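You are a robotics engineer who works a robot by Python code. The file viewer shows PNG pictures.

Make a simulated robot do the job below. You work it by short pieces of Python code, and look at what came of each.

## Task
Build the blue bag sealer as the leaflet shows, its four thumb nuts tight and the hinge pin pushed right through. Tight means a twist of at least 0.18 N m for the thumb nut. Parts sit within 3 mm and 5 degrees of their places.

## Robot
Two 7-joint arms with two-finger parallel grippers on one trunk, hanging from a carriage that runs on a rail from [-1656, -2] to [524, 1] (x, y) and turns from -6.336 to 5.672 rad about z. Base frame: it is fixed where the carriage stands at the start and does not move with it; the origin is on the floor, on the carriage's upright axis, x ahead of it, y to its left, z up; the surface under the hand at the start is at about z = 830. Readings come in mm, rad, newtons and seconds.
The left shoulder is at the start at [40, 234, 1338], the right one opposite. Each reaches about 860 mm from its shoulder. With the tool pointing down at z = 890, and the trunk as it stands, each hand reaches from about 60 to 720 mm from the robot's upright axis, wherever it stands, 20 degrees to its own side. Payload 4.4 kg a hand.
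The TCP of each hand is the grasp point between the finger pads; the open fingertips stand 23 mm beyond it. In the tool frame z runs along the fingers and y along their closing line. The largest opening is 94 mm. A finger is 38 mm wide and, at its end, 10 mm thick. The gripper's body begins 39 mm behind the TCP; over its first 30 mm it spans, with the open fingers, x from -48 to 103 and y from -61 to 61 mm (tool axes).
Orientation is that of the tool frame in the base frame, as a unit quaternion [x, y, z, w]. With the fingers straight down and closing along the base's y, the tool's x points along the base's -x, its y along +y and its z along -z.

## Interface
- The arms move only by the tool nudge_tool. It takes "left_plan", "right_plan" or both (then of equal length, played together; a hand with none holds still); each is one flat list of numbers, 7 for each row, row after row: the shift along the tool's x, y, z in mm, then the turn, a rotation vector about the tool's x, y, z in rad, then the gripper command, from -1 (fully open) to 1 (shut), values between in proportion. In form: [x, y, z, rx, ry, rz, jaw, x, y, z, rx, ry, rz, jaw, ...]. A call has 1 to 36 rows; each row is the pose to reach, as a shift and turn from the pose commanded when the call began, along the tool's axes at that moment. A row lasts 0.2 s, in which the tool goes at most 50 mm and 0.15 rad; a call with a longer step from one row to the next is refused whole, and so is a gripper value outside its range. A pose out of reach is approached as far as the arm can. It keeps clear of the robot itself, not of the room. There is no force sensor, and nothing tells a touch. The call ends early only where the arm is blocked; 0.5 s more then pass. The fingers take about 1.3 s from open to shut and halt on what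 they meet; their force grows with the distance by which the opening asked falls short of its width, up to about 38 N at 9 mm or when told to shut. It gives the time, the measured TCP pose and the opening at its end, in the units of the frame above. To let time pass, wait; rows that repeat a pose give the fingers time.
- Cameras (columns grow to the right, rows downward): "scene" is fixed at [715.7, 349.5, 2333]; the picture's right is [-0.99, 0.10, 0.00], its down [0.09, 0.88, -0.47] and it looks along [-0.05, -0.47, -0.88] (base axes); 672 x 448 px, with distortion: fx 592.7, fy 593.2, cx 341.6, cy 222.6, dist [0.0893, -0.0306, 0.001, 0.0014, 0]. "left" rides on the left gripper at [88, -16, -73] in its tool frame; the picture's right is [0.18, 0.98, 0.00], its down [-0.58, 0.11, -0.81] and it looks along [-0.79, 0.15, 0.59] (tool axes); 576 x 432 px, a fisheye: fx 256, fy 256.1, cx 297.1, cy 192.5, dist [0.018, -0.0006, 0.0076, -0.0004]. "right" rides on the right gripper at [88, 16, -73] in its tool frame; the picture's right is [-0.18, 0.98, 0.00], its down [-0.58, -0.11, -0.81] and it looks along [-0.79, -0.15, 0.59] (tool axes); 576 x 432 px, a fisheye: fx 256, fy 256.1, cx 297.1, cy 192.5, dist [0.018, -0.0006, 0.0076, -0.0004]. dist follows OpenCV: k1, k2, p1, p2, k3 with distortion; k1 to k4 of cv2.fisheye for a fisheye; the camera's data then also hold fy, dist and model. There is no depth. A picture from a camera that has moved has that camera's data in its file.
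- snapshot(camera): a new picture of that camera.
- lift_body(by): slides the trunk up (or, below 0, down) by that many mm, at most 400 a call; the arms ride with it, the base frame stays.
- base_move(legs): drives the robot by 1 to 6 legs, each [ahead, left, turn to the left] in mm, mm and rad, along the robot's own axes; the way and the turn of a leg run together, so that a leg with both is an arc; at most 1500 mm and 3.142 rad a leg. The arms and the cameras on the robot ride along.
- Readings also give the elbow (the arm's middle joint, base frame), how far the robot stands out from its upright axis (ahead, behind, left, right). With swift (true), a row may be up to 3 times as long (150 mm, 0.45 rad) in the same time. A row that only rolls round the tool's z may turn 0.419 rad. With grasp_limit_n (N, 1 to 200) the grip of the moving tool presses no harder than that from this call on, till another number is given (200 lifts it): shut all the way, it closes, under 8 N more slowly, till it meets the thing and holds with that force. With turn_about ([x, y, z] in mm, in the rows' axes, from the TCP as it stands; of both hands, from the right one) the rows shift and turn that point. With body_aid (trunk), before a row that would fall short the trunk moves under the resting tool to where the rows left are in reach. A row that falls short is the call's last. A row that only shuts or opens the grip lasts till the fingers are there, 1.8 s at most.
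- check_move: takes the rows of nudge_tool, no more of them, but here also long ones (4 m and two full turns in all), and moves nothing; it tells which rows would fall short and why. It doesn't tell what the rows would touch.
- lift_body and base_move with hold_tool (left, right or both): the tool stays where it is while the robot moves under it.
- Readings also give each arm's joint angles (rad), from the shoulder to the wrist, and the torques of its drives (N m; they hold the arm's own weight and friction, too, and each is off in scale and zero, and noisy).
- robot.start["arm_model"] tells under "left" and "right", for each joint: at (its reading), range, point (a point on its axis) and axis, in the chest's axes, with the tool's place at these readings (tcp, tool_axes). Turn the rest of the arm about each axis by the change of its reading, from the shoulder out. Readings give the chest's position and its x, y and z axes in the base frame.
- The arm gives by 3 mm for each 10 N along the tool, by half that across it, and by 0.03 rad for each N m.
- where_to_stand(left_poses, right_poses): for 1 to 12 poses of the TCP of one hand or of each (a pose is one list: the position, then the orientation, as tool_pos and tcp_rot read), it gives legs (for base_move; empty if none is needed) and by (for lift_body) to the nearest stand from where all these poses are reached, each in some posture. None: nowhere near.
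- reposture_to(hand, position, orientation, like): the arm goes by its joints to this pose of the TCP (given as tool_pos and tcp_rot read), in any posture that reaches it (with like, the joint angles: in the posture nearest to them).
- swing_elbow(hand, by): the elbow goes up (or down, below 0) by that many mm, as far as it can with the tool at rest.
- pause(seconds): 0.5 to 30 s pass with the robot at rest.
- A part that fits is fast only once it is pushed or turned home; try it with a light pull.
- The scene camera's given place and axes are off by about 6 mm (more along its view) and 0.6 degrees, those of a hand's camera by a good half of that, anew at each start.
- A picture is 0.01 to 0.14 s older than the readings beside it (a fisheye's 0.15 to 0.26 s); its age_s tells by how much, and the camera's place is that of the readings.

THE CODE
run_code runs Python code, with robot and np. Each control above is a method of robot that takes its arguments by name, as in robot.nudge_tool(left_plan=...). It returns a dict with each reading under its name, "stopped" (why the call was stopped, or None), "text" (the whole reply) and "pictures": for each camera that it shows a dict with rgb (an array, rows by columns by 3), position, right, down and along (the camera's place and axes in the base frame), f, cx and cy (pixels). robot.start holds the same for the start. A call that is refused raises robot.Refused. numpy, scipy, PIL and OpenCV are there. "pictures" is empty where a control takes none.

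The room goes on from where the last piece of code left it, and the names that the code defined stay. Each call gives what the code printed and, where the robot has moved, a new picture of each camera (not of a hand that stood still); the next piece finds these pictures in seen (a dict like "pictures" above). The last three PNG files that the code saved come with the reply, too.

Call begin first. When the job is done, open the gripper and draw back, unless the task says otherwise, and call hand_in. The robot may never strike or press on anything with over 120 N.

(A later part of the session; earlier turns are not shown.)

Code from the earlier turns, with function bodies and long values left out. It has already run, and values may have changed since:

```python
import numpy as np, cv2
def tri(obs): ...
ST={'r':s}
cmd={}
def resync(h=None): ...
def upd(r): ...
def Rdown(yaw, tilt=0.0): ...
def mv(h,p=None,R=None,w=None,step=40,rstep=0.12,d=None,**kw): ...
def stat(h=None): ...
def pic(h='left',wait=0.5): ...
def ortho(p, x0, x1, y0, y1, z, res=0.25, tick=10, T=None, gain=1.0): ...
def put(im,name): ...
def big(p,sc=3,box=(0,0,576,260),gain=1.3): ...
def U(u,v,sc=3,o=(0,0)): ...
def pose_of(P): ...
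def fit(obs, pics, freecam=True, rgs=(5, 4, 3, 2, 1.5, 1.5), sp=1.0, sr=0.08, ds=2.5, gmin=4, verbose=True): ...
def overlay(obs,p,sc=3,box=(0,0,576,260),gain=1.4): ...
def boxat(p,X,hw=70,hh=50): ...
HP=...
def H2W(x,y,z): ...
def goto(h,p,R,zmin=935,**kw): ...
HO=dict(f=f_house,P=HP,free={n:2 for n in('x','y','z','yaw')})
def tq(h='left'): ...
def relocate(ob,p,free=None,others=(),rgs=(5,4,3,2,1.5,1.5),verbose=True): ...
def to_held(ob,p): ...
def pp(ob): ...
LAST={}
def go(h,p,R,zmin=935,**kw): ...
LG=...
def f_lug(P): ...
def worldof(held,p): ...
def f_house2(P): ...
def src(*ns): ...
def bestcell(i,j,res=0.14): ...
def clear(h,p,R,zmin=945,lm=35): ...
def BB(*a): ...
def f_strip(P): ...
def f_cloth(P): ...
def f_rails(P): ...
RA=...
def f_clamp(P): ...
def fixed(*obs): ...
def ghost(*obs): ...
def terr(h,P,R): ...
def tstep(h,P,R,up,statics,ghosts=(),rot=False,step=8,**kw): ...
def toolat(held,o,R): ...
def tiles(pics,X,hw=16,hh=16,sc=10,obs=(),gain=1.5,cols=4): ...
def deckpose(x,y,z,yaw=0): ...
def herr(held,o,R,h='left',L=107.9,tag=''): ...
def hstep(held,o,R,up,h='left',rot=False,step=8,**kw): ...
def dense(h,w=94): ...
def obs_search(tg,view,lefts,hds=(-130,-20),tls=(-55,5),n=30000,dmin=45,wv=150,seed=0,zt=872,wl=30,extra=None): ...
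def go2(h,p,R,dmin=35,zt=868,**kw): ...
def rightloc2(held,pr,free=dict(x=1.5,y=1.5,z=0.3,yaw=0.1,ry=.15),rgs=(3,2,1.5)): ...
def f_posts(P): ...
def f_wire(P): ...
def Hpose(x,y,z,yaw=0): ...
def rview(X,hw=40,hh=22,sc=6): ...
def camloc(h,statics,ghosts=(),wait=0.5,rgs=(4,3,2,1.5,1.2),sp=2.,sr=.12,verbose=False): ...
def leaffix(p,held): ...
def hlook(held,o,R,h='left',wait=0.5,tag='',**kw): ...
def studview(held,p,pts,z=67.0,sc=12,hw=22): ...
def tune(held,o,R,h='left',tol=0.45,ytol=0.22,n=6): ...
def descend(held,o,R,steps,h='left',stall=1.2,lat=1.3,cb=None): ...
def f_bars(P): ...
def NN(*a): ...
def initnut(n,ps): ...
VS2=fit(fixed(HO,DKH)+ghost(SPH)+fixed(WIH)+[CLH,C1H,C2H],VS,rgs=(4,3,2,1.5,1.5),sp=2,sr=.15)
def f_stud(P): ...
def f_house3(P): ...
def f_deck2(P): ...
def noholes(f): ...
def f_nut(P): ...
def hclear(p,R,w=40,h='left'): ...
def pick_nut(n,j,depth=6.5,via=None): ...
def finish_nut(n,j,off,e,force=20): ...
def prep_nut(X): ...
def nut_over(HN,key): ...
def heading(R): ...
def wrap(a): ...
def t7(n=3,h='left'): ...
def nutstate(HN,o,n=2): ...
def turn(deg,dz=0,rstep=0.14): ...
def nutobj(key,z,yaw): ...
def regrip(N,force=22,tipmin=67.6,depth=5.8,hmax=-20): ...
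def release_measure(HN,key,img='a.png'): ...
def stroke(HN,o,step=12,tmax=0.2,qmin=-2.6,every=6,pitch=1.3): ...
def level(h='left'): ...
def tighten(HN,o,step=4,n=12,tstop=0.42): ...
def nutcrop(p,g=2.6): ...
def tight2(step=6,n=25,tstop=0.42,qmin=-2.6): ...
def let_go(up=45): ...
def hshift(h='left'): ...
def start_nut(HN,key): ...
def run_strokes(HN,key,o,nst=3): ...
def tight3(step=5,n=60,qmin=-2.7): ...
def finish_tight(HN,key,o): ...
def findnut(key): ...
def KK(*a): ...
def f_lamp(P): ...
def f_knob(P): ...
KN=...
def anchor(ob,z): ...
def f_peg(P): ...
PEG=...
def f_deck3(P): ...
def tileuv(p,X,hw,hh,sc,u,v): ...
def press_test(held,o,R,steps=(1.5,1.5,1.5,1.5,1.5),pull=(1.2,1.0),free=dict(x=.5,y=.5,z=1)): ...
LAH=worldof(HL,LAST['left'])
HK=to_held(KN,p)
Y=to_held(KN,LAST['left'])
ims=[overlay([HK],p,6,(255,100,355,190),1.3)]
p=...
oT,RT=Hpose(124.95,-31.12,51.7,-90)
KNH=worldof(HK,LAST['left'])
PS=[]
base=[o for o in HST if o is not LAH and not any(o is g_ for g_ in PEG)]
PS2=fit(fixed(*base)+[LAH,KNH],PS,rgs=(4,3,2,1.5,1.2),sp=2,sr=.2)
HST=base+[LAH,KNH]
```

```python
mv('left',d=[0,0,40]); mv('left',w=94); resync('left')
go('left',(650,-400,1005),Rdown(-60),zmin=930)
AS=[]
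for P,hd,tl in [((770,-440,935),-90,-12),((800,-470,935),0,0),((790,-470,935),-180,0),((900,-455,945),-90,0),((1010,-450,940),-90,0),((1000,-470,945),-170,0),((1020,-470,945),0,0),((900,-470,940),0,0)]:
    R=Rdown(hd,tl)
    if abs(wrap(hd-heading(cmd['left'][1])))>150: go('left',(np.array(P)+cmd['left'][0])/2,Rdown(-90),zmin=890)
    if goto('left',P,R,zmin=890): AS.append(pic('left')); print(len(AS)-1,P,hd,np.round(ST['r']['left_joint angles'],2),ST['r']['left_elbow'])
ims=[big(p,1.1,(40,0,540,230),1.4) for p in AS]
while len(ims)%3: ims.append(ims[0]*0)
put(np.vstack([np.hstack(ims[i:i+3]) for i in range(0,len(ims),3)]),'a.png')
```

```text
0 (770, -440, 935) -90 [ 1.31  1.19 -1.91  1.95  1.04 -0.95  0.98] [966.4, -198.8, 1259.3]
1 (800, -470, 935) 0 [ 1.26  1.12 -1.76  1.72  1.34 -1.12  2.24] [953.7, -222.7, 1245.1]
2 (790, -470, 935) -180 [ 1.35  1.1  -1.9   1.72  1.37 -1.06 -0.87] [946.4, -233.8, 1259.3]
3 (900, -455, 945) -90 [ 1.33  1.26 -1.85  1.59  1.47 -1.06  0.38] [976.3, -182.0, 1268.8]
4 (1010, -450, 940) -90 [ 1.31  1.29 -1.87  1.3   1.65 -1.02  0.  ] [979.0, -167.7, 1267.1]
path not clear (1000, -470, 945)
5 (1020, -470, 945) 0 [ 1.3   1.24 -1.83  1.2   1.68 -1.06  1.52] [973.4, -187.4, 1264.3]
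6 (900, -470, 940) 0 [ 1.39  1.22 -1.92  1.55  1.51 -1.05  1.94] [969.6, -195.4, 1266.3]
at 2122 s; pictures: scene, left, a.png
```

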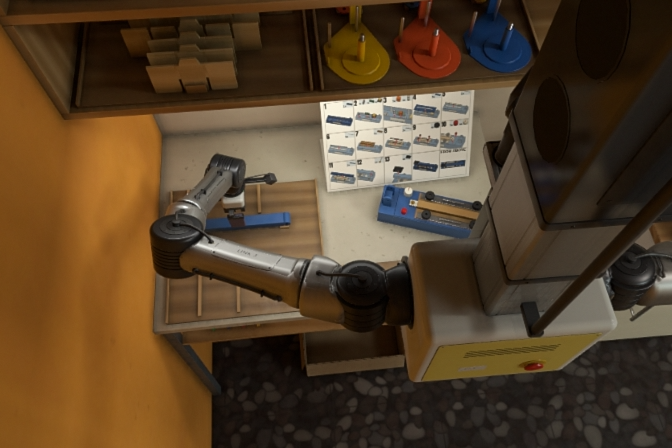

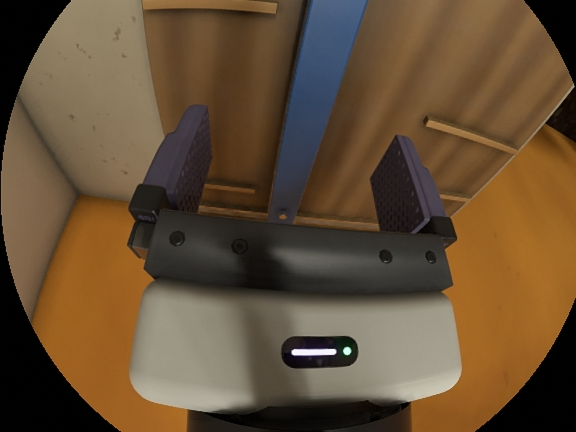

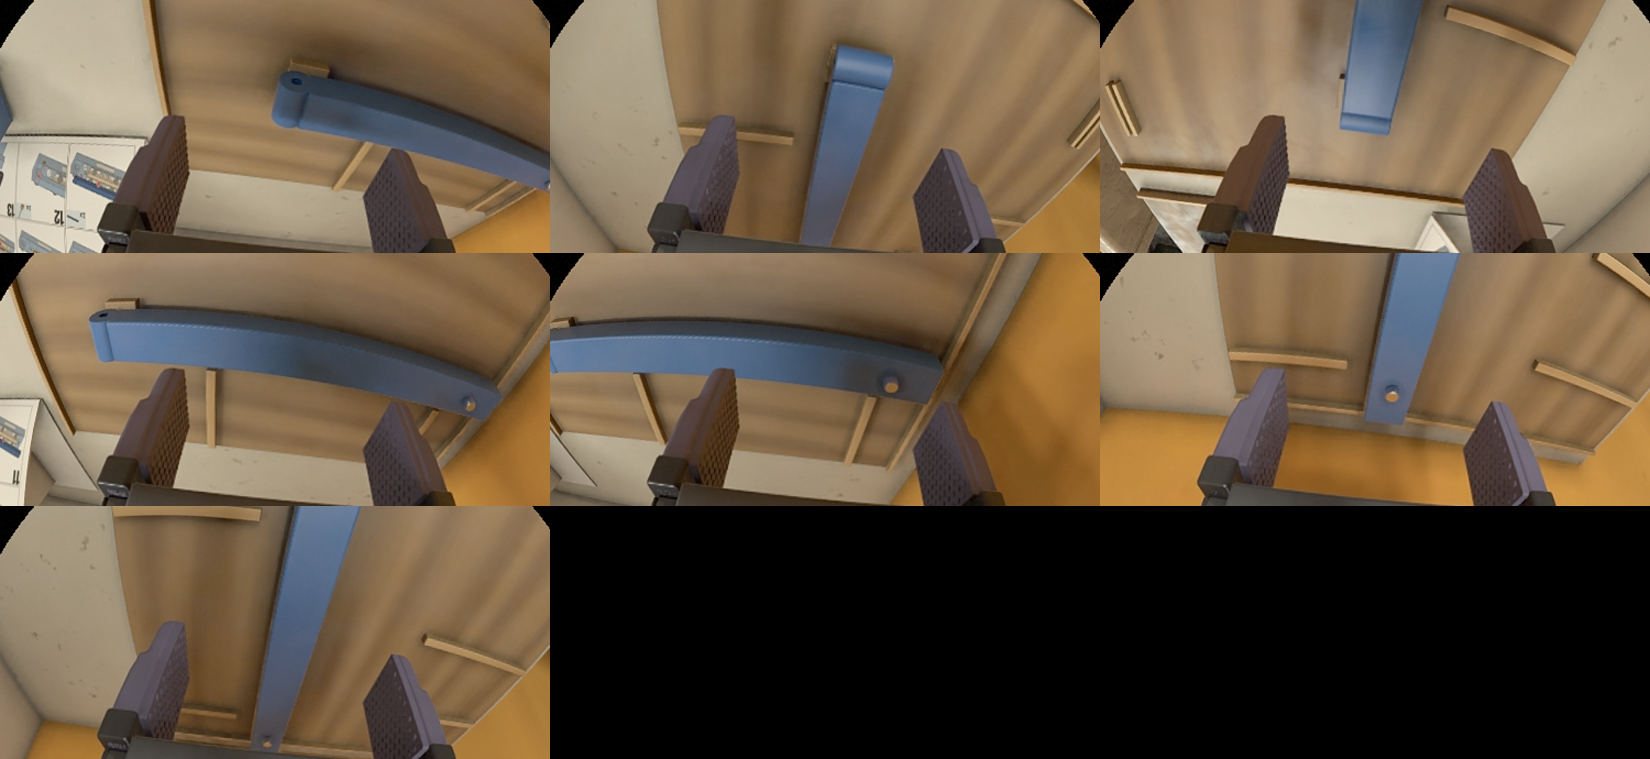

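```python
put(np.vstack([np.hstack([big(AS[0],6,(270,40,400,140),1.6),big(AS[1],6,(270,25,370,125),1.6)]),np.hstack([big(AS[4],6,(310,65,440,165),1.6),big(AS[5],6,(255,75,355,175),1.6)])]),'a.png')
put(np.hstack([big(AS[3],7,(110,25,210,115),1.6),big(AS[2],7,(235,50,335,140),1.6)]),'b.png')
print(LG['P']); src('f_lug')
```

```text
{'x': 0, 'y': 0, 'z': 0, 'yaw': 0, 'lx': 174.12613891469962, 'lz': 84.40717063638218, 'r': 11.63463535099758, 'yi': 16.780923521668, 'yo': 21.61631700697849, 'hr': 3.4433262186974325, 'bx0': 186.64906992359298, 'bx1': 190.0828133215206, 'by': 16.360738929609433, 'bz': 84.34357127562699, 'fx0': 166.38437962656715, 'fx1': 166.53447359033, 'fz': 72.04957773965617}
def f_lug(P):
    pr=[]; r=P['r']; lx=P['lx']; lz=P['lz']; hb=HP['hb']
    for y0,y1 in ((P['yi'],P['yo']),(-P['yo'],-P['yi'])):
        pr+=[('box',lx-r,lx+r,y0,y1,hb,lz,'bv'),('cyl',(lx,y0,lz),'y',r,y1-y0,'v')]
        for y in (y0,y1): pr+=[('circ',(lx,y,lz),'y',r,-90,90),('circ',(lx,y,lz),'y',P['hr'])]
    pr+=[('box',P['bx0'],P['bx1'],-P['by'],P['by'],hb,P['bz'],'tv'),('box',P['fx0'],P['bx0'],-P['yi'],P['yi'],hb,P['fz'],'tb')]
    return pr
at 2122 s; pictures: a.png, b.png
```

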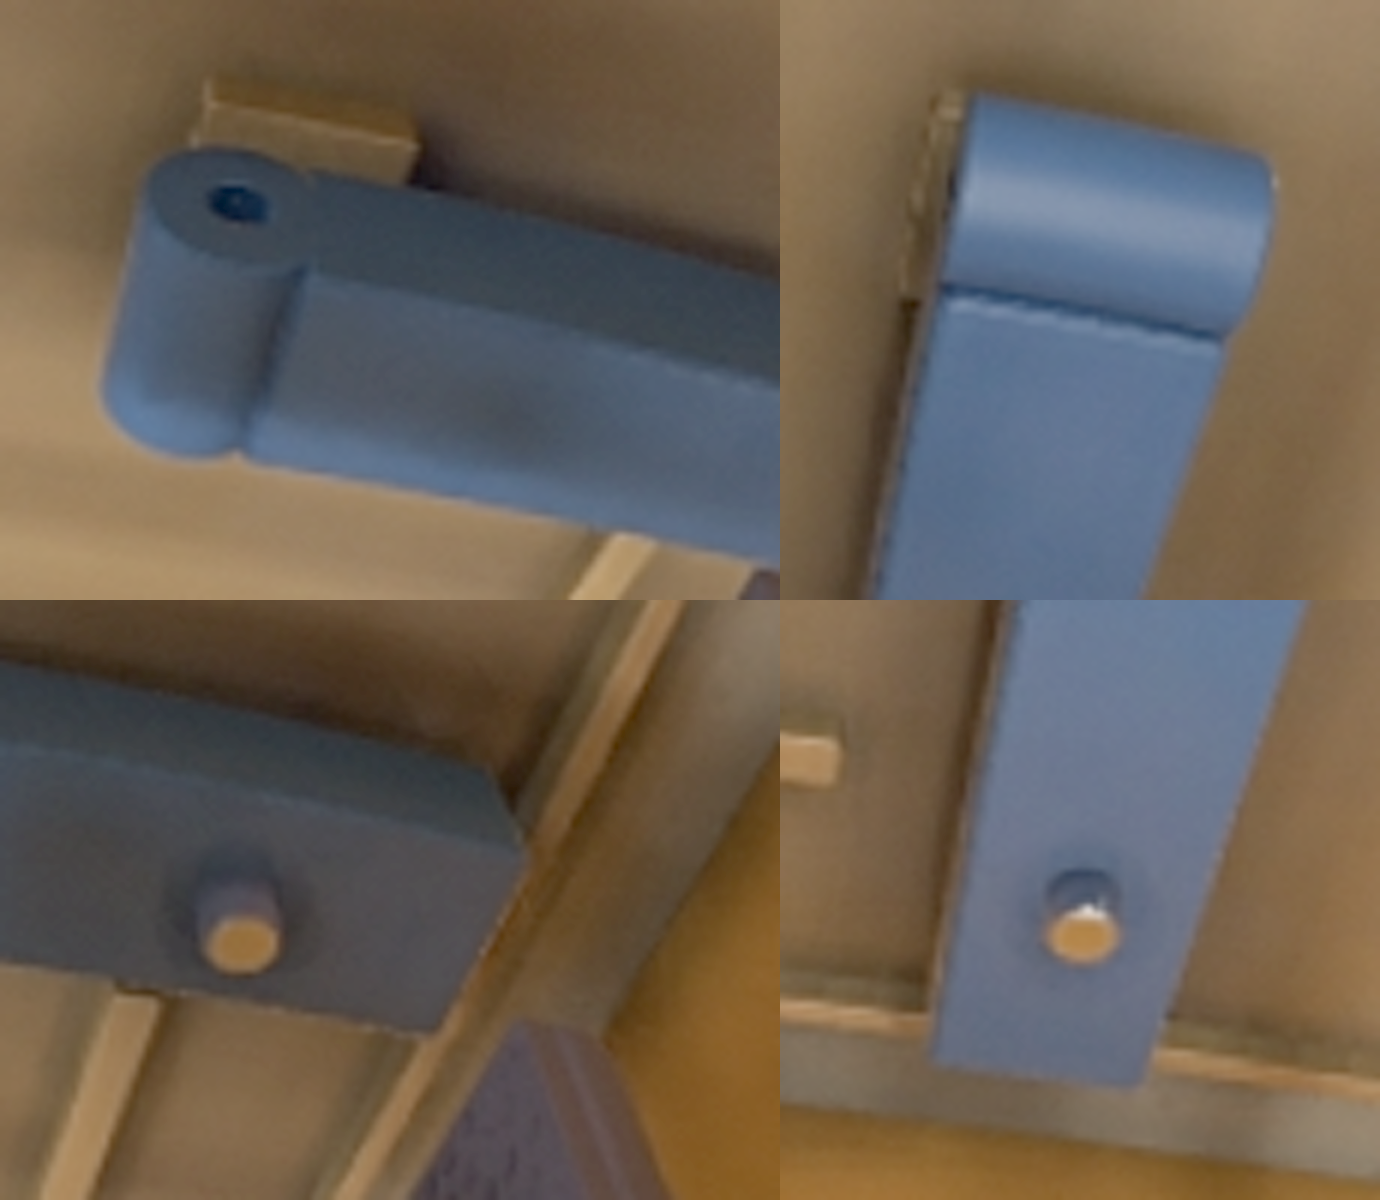

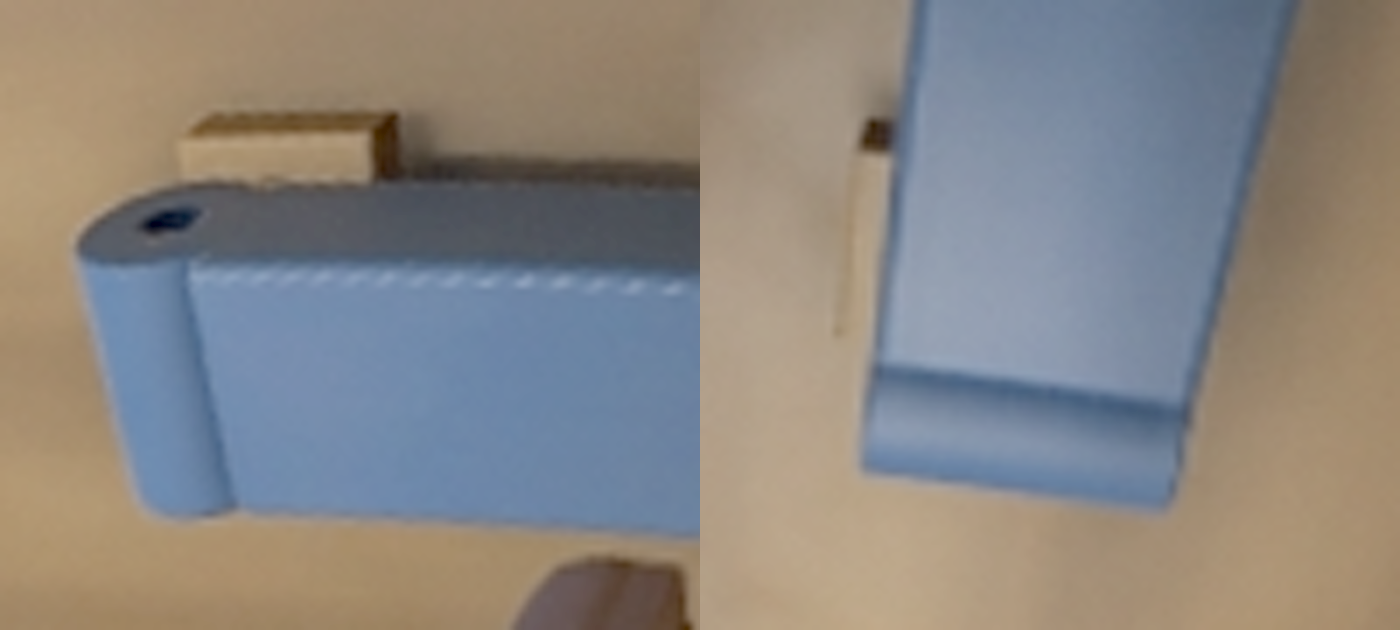

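```python
def TT(*a):
    X,e=tri([(p,U(u,v,s,o)) for p,u,v,s,o in a]); print(np.round(X,1),np.round(np.abs(np.array(e)).max(),1)); return X
hh=TT((AS[0],240,203,6,(270,40)),(AS[3],170,219,7,(110,25)))
pg=TT((AS[4],241,345,6,(310,65)),(AS[5],303,337,6,(255,75)))
c1=TT((AS[4],525,252,6,(310,65)),(AS[5],363,485,6,(255,75))); c2=TT((AS[4],437,437,6,(310,65)),(AS[5],153,462,6,(255,75)))
def f_arm(P):
    r=P['r']; b=P['b']
    pr=[('box',-P['L'],-P['x0'],-b,b,-P['hb'],P['ht'],'tbv'),('cyl',(0,-b,0),'y',r,2*b,'v')]
    for s in(-1,1): pr+=[('circ',(0,s*b,0),'y',r,-30,210),('circ',(0,s*b,0),'y',P['hr'])]
    pr+=[('cyl',(-P['px'],0,P['ht']),'z',P['pr'],P['ph']-1,'v'),('circ',(-P['px'],0,P['ht']+P['ph']),'z',P['pr']-0.7)]
    return pr
AR=dict(f=f_arm,P=dict(x=hh[0],y=hh[1]-16,z=hh[2],yaw=180.2,rx=0,ry=0,r=11.8,b=16,L=c1[0]-hh[0],x0=8,hb=11.5,ht=c1[2]-hh[2],hr=3.4,px=pg[0]-hh[0],pr=4,ph=pg[2]-c1[2]),free=dict(x=1.5,y=1.5,z=1.5,yaw=.7,rx=.5,ry=.5,r=1,b=1,L=2,x0=2,hb=2,ht=2,hr=.5,px=2,pr=.5,ph=2))
AS2=fit([AR],AS,rgs=(5,4,3,2,1.5,1.5),sp=1,sr=.1)
put(np.vstack([np.hstack([overlay([AR],AS2[0],6,(270,40,400,140),1.6),overlay([AR],AS2[1],6,(270,25,370,125),1.6)]),np.hstack([overlay([AR],AS2[4],6,(310,65,440,165),1.6),overlay([AR],AS2[5],6,(255,75,355,175),1.6)])]),'a.png')
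put(ortho(AS2[3],740,1120,-640,-380,841.7,res=0.33,gain=1.3),'b.png')
```

```text
[ 774.6 -445.6  853. ] 0.5
[1049.5 -460.3  873.9] 0.0
[1082.9 -444.2  864.3] 0.1
[1083.9 -474.8  864.8] 0.3
fit n=2225 med=0.19 x=774.26(0.47) y=-461.01(0.40) z=854.90(0.59) yaw=180.15(0.04) rx=-2.84(0.13) ry=-0.04(0.08) r=10.46(0.11) b=16.14(0.05) L=310.38(0.87) x0=7.62(0.15) hb=9.43(0.13) ht=9.48(0.12) hr=3.16(0.15) px=275.86(0.76) pr=4.79(0.09) ph=8.32(0.19)
at 2122 s; pictures: a.png, b.png
```

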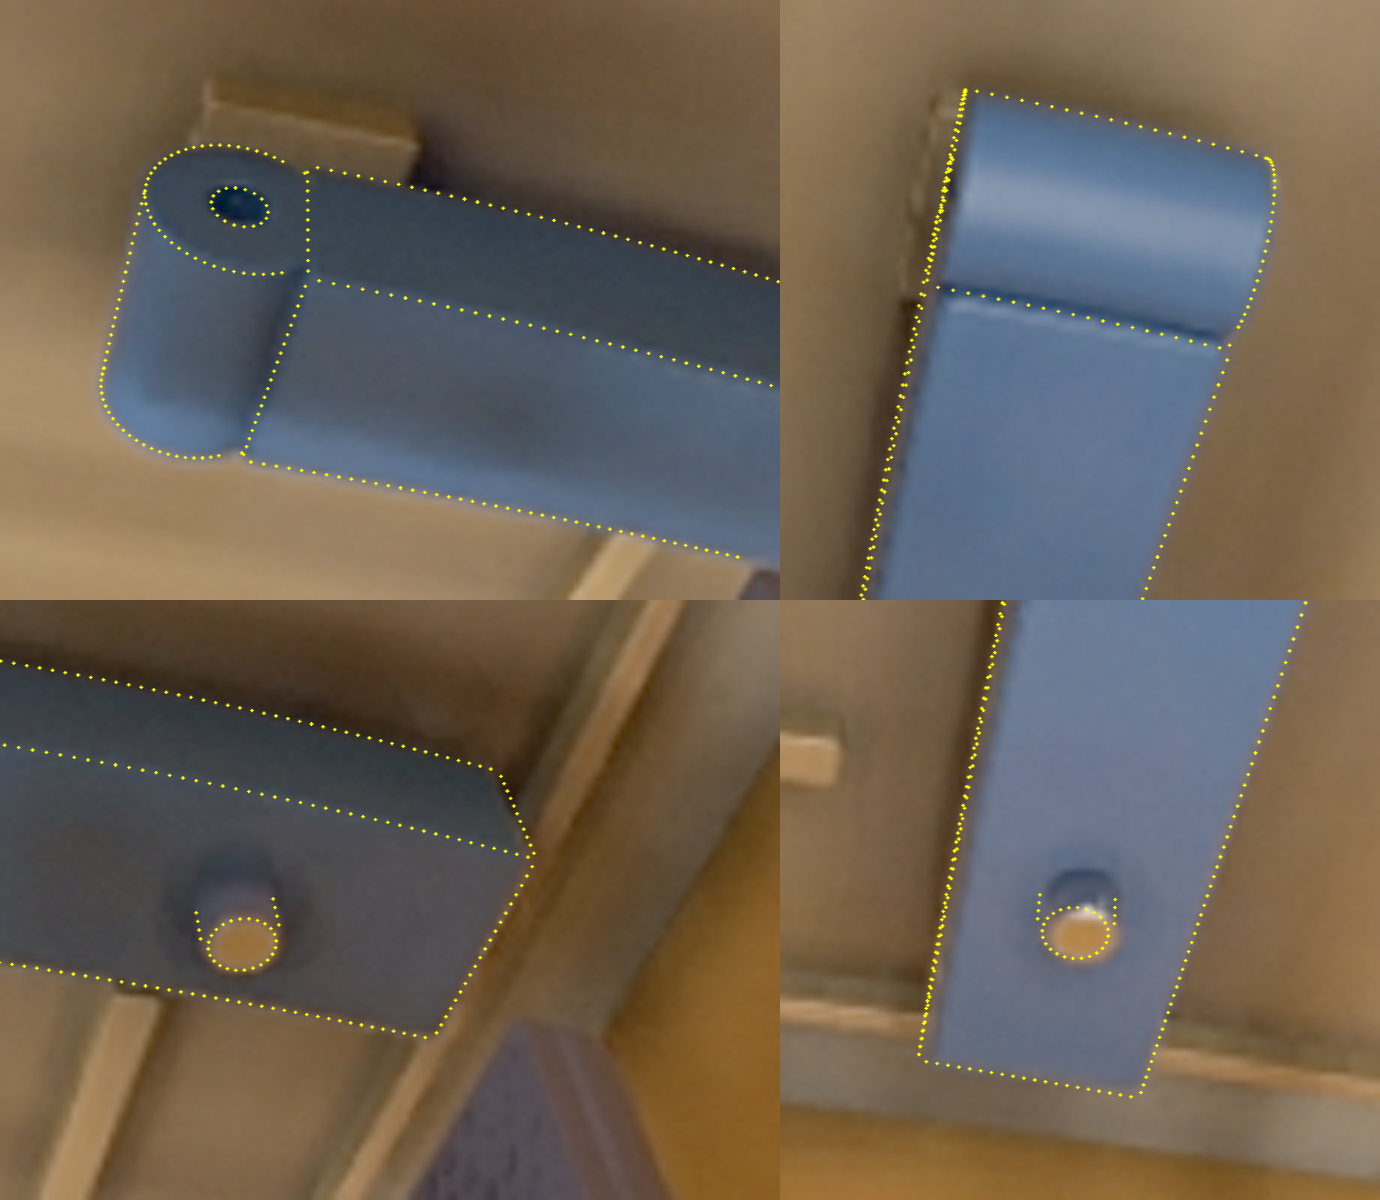

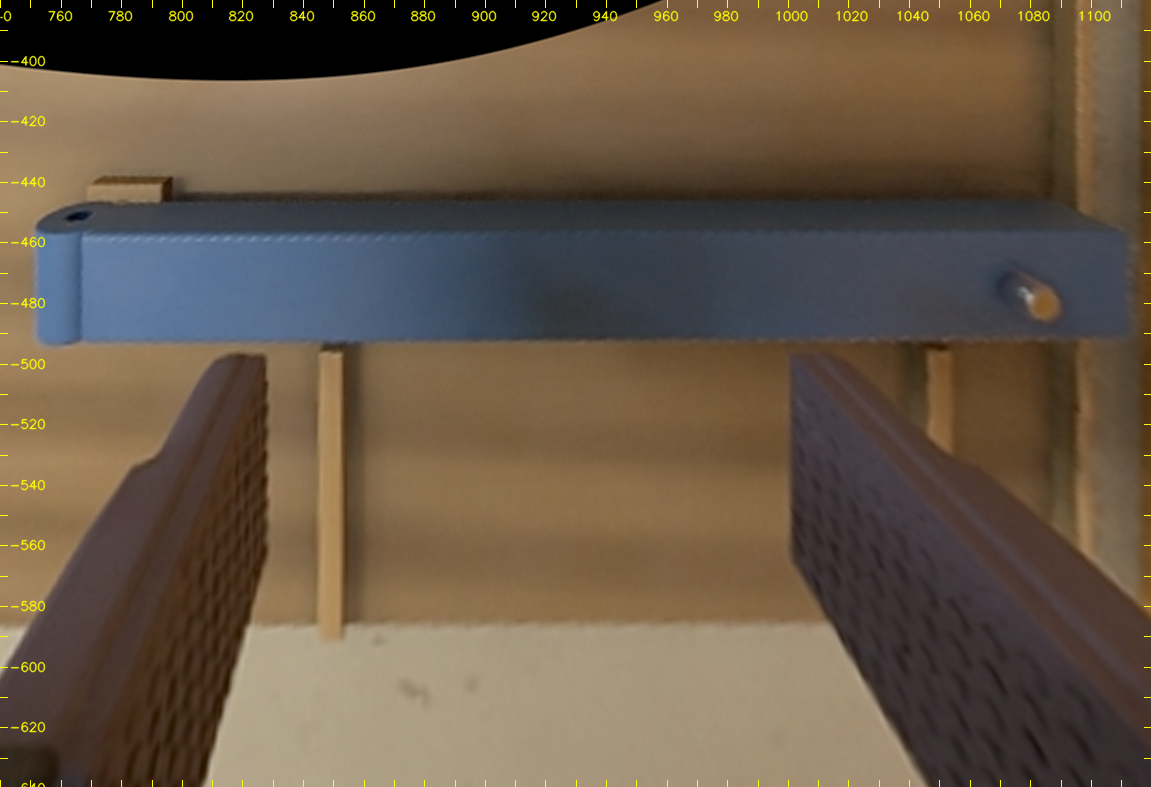

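```python
AR['P'].update(rx=0,y=-460.4,b=15.5,z=854.3,ht=10,hb=9.5,r=10.6); AR['free']=dict(x=1.5,y=1,z=1.5,yaw=.7,ry=.3,r=1,b=.5,L=2,x0=2,hb=1,ht=1,hr=.5,px=2,pr=.5,ph=2)
RB=dict(f=f_rails,P=dict(x=949,y=-543,z=835.7,yaw=0.2,d=100,b=3.83,a=47.5,h=5.9),free=dict(x=1,y=1,yaw=.3,d=1,a=1))
AS2=fit([AR,RB]+fixed(RA),AS,rgs=(3,2.5,2,1.5,1.2,1.2),sp=1,sr=.1)
put(np.vstack([np.hstack([overlay([AR],AS2[0],6,(270,40,400,140),1.6),overlay([AR],AS2[1],6,(270,25,370,125),1.6)]),np.hstack([overlay([AR],AS2[4],6,(310,65,440,165),1.6),overlay([AR],AS2[5],6,(255,75,355,175),1.6)])]),'a.png')
HV=PS2+[VS2[2],VS2[3]]
LGO=dict(f=f_lug,on=HO,P=LG['P'],ds=1.5,free={})
put(np.vstack([np.hstack([overlay([LGO],p,7,boxat(p,H2W(175,0,78),42,42),2.0) for p in (PS2[3],PS2[1])]),np.hstack([overlay([],p,7,boxat(p,H2W(175,0,78),42,42),2.0) for p in (PS2[3],PS2[1])])]),'b.png')
```

```text
fit n=3234 med=0.17 x=775.56(0.26) y=-460.70(0.26) z=853.49(0.17) yaw=180.15(0.04) ry=-0.09(0.05) r=10.74(0.11) b=15.72(0.03) L=309.49(0.43) x0=7.65(0.15) hb=10.11(0.13) ht=10.19(0.12) hr=3.24(0.15) px=275.05(0.38) pr=4.81(0.08) ph=8.75(0.22) x=950.56(0.18) y=-542.06(0.31) yaw=0.16(0.06) d=100.04(0.12) a=47.41(0.13)
at 2122 s; pictures: a.png, b.png
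```

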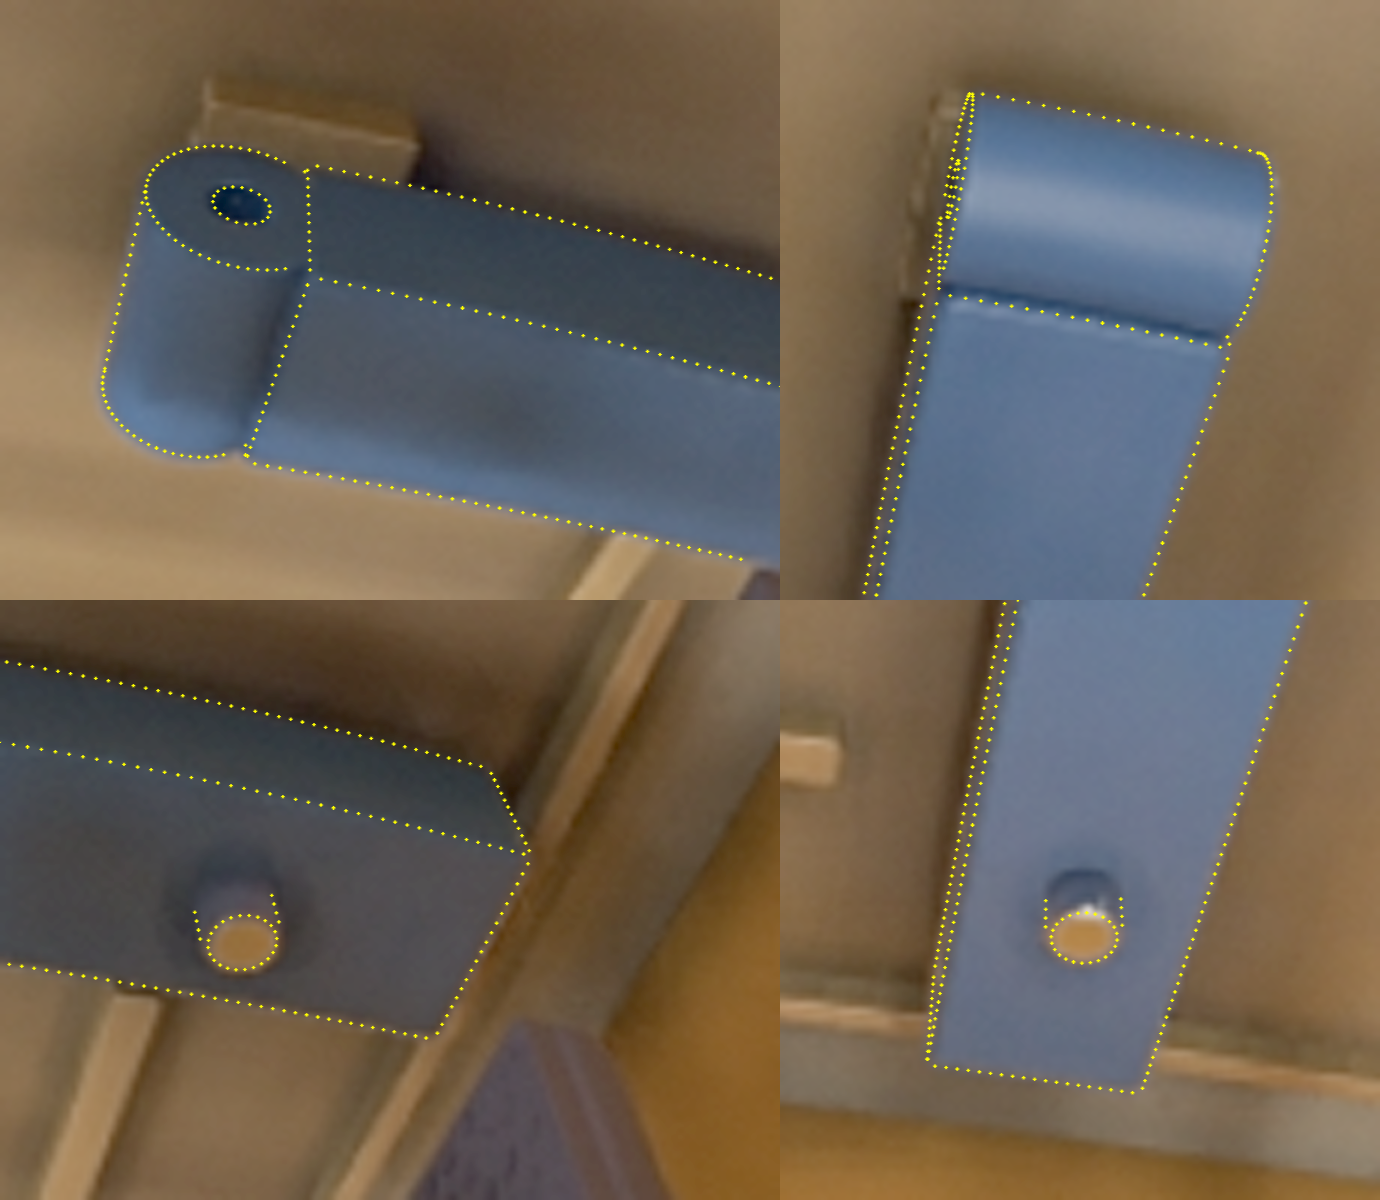

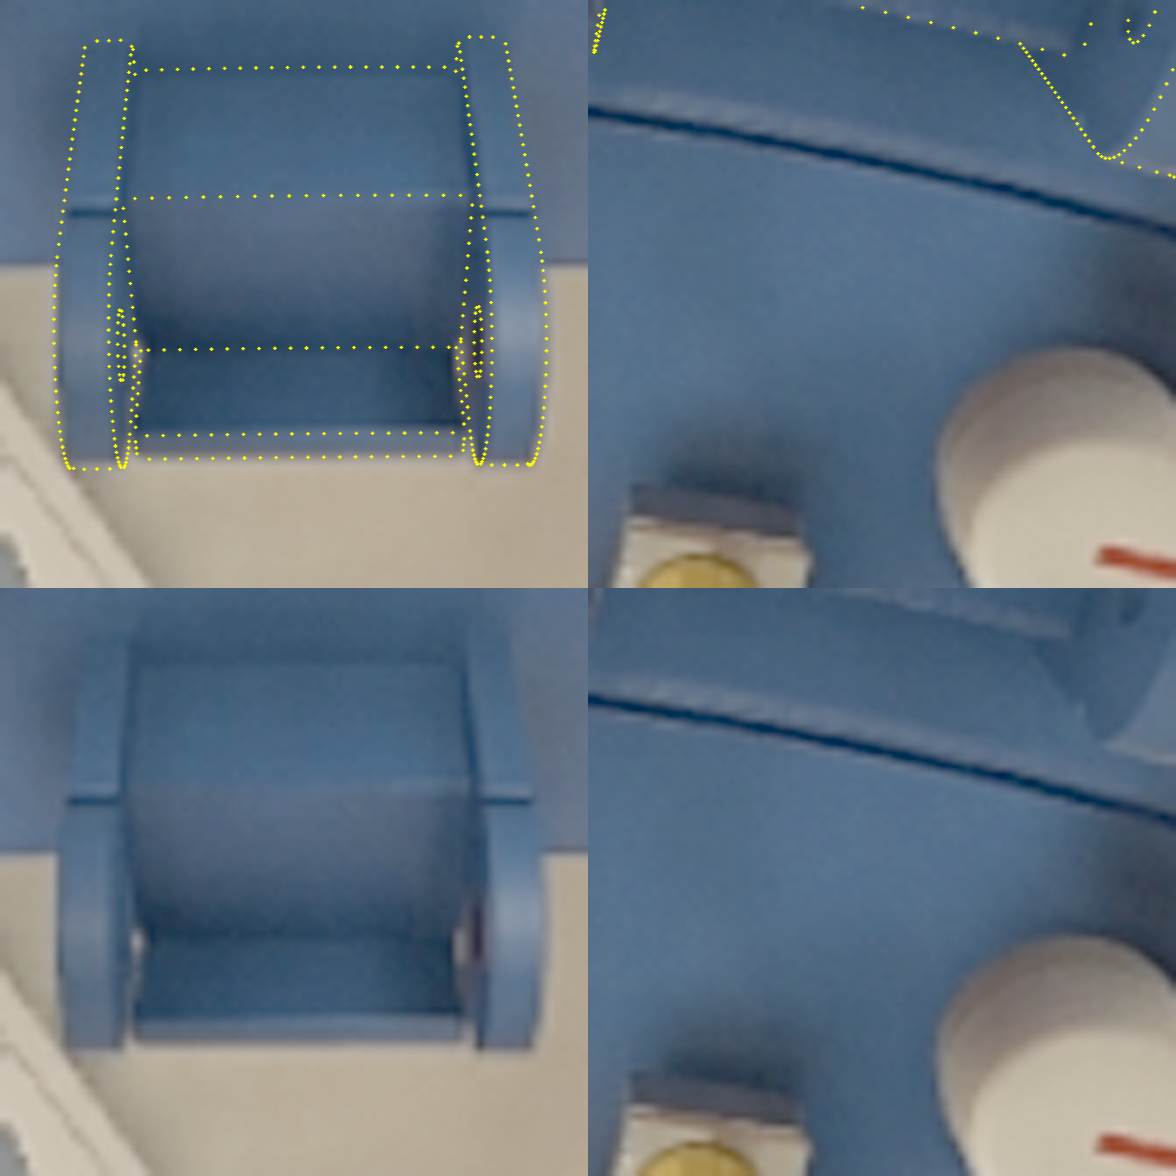

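```python
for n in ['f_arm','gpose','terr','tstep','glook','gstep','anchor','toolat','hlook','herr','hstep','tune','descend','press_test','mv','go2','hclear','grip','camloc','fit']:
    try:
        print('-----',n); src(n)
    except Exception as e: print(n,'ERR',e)
print(AR)
print(stat('left'))
```

```text
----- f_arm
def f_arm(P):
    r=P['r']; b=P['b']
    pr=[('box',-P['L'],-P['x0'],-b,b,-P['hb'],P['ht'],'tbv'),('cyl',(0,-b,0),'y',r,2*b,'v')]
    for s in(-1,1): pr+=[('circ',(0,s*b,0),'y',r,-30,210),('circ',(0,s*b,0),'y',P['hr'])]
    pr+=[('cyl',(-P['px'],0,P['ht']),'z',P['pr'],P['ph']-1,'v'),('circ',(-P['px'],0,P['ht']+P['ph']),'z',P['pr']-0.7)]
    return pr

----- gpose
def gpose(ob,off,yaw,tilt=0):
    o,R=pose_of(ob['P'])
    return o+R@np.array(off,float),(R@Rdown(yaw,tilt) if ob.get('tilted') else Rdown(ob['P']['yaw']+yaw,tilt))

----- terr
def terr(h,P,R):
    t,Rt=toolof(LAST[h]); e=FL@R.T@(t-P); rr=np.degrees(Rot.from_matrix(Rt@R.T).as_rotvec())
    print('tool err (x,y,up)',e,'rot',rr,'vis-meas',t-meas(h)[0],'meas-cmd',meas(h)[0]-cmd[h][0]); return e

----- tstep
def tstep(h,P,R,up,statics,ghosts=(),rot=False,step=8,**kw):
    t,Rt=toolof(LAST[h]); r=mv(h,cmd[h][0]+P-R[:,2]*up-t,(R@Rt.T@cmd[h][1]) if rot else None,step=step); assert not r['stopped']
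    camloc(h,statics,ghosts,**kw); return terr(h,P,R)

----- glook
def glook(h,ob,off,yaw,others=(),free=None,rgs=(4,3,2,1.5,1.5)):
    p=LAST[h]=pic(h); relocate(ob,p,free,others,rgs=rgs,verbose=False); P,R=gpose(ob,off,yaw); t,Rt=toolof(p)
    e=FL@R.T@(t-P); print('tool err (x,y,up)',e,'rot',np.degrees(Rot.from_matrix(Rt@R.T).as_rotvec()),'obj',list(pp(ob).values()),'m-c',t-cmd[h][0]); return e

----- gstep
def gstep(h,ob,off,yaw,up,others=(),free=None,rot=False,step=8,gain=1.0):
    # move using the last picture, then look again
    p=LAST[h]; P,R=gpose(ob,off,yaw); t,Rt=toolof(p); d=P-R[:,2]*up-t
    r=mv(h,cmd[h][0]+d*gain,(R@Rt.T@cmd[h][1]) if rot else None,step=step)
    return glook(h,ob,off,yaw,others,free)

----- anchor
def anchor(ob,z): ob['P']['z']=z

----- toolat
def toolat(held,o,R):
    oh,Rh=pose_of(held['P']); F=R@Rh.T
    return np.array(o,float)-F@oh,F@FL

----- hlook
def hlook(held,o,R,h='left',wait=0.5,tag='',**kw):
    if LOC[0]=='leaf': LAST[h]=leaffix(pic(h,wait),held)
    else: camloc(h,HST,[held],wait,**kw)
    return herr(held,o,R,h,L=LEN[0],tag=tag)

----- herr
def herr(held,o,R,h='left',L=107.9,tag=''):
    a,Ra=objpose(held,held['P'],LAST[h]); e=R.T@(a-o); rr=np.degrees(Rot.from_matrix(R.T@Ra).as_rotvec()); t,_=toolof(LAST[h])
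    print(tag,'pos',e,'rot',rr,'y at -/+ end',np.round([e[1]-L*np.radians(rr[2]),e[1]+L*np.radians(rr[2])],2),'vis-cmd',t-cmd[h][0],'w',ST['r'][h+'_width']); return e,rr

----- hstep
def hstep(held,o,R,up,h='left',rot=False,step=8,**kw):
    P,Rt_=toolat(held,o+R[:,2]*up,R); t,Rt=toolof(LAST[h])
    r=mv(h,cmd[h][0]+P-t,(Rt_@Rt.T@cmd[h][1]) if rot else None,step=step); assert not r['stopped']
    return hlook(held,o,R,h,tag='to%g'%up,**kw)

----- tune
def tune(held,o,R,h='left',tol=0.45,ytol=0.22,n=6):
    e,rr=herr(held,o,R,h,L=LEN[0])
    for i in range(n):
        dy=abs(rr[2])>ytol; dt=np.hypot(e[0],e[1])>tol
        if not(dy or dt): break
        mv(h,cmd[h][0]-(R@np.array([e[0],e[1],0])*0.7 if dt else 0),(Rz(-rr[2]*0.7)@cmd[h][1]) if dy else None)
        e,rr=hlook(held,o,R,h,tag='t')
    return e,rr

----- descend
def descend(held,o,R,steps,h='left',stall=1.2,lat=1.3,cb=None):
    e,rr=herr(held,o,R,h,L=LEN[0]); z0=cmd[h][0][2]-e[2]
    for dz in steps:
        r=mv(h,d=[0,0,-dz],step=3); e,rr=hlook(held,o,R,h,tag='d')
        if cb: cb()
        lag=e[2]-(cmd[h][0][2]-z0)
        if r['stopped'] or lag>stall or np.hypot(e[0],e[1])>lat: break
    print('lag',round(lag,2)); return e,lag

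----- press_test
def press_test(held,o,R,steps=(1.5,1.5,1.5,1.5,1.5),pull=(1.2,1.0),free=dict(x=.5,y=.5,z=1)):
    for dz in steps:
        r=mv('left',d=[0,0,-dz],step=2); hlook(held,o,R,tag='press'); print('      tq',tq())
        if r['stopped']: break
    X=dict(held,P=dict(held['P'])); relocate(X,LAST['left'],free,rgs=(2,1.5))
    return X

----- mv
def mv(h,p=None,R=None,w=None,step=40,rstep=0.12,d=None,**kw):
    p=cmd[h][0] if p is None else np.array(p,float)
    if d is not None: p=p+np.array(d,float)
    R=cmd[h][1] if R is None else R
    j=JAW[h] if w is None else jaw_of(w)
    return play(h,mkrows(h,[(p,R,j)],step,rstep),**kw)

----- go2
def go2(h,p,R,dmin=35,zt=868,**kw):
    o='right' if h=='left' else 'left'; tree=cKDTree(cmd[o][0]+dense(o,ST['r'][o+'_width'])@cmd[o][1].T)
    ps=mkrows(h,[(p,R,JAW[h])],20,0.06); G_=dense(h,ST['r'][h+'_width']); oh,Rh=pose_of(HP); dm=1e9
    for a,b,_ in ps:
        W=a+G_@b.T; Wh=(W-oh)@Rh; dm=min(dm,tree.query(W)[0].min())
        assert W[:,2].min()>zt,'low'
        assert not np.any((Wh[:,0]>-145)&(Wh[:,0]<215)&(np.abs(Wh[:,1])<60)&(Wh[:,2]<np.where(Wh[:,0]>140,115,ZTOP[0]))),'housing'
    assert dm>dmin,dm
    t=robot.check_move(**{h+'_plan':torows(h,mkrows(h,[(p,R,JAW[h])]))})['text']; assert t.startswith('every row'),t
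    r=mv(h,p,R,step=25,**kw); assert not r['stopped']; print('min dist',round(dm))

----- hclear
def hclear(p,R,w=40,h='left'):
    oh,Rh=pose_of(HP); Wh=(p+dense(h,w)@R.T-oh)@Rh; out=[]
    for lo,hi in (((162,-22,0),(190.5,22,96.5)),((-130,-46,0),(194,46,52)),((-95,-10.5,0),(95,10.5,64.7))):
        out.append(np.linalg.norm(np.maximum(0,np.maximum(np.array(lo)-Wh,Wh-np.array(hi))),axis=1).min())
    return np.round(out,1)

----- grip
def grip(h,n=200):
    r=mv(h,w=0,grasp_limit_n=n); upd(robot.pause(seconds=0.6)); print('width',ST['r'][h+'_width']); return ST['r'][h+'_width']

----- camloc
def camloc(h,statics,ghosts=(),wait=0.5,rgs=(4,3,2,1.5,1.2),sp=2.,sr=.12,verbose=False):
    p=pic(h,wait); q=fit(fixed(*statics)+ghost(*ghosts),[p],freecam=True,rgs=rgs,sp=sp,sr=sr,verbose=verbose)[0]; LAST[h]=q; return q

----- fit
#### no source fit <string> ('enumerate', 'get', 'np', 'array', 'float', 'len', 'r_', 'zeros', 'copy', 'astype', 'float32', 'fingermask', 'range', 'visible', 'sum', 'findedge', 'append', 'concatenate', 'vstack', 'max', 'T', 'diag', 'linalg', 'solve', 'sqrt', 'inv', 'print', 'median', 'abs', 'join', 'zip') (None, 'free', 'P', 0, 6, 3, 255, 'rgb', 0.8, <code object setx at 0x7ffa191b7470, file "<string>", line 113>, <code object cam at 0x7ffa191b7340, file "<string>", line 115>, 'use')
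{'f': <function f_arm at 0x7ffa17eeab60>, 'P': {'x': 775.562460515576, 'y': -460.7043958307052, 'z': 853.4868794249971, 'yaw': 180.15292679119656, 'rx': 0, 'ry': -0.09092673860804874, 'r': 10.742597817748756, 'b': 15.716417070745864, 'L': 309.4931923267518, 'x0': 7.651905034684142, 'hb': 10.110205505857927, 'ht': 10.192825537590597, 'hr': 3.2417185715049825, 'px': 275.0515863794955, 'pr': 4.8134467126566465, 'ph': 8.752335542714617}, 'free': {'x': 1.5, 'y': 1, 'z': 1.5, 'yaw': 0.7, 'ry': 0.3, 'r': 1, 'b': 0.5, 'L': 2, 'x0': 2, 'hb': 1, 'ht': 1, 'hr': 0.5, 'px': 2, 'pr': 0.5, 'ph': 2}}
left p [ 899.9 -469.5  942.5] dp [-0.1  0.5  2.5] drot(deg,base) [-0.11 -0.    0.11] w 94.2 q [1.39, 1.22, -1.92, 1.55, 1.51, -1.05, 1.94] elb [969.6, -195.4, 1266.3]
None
at 2122 s; pictures: none, as the robot has not moved
```

```python
from PIL import Image
ps=[robot.snapshot(camera=c)['pictures'][c] for c in ('scene','left','right')]
for c,p in zip(('scene','left','right'),ps):
    Image.fromarray(p['rgb']).resize((p['rgb'].shape[1]*2,p['rgb'].shape[0]*2),Image.LANCZOS).save(f'/tmp/now_{c}.png')
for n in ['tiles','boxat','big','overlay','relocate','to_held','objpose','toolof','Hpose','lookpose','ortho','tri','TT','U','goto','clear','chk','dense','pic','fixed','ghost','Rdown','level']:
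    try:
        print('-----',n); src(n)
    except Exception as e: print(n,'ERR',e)
print(LG['P']); print(HP['P'])
```

```text
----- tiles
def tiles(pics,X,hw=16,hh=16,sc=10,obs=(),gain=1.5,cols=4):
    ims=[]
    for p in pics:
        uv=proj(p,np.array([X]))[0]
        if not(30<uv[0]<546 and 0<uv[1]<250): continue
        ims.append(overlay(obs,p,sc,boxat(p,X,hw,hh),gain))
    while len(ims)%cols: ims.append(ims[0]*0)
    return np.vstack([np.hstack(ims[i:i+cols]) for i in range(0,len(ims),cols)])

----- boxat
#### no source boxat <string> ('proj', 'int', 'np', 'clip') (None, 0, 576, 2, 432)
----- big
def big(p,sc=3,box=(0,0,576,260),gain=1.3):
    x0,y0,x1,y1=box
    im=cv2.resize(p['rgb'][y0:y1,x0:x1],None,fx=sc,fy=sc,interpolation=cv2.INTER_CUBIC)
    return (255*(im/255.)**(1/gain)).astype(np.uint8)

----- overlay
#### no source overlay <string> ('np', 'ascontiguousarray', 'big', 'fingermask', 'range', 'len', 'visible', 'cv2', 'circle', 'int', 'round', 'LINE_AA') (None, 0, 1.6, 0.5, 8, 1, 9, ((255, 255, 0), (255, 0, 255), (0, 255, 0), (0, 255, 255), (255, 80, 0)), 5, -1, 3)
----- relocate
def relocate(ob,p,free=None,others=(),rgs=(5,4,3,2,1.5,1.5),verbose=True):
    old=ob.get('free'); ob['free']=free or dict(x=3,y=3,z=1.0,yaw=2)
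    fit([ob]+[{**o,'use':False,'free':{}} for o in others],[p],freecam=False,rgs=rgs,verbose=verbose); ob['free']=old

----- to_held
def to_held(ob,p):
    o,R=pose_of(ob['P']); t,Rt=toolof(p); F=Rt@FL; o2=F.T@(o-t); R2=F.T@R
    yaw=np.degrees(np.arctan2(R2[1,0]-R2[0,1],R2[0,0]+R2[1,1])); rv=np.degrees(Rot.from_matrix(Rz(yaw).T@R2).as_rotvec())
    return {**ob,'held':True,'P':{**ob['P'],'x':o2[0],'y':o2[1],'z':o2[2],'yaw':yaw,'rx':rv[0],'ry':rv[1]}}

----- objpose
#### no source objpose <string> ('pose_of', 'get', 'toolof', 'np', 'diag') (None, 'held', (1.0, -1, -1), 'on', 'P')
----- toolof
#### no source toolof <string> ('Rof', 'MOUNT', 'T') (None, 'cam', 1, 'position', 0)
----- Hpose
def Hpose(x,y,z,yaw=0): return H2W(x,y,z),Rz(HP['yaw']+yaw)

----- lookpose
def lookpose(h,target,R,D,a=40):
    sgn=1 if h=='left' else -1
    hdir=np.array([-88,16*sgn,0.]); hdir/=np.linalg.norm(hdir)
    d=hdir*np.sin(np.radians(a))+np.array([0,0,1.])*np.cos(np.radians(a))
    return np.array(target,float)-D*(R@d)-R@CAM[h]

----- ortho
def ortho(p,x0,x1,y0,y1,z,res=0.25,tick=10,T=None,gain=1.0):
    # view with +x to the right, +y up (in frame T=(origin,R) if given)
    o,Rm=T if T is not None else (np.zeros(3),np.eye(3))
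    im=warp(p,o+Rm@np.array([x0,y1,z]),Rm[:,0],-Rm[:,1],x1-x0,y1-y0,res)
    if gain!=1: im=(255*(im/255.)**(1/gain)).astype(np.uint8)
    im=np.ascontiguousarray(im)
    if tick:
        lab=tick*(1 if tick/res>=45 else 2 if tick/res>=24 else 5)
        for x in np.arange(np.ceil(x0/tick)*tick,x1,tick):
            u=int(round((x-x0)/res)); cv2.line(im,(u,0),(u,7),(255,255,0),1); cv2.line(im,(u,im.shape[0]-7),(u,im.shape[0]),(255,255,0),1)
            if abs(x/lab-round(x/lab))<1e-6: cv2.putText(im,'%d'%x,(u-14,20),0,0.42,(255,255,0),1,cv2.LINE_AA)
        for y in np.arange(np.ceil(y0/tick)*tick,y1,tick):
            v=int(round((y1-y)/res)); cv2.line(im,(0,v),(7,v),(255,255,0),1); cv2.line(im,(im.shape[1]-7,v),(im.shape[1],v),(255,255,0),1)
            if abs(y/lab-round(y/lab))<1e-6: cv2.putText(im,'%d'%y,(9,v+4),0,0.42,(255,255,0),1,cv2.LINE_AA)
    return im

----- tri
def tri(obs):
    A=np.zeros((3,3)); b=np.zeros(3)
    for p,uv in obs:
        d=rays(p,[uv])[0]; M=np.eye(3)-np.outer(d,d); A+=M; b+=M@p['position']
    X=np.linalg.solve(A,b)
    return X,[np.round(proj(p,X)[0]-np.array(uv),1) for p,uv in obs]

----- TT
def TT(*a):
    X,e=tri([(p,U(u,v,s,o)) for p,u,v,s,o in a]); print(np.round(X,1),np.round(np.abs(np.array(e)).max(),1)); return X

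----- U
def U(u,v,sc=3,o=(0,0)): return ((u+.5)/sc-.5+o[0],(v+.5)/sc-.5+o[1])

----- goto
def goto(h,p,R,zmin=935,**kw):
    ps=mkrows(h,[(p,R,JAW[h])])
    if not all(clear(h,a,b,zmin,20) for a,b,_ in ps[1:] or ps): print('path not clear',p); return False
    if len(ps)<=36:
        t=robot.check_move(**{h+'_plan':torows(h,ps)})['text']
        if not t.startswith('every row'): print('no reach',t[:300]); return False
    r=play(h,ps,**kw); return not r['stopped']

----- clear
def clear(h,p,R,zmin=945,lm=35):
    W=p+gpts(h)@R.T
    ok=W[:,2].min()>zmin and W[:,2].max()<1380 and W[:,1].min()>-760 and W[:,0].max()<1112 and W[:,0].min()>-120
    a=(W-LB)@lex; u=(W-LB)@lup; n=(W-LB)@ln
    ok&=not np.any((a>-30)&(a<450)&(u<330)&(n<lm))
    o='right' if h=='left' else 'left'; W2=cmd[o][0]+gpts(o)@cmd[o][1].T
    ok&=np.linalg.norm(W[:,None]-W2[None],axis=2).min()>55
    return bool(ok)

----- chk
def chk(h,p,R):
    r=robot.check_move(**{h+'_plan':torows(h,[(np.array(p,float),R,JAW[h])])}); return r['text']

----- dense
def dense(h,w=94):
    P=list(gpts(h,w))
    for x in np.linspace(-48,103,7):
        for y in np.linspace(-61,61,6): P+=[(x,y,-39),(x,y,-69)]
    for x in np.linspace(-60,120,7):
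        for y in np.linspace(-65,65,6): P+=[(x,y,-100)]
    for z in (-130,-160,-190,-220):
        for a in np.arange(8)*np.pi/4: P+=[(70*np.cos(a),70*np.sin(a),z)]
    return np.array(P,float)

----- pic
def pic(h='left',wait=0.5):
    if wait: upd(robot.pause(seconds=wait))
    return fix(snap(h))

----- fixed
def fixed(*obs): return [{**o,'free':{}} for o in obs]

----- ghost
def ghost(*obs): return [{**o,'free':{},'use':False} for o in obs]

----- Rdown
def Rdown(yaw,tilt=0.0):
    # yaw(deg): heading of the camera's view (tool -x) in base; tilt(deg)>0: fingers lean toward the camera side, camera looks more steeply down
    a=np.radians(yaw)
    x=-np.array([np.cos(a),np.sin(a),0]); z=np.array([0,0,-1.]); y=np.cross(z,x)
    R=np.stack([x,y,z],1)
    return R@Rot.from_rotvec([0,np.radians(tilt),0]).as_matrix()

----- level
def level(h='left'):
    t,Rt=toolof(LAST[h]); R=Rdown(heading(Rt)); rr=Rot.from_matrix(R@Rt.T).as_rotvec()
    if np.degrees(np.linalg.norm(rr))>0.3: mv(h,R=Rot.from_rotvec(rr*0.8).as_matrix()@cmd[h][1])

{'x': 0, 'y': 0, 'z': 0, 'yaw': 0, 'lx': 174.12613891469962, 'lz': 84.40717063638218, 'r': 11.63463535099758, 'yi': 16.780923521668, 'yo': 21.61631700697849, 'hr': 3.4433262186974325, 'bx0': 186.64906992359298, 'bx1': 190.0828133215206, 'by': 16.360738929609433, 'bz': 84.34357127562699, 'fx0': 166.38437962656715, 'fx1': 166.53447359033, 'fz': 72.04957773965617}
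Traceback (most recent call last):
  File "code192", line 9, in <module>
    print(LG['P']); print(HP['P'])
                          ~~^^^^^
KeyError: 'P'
at 2122 s; pictures: now_scene.png, now_left.png, now_right.png
```

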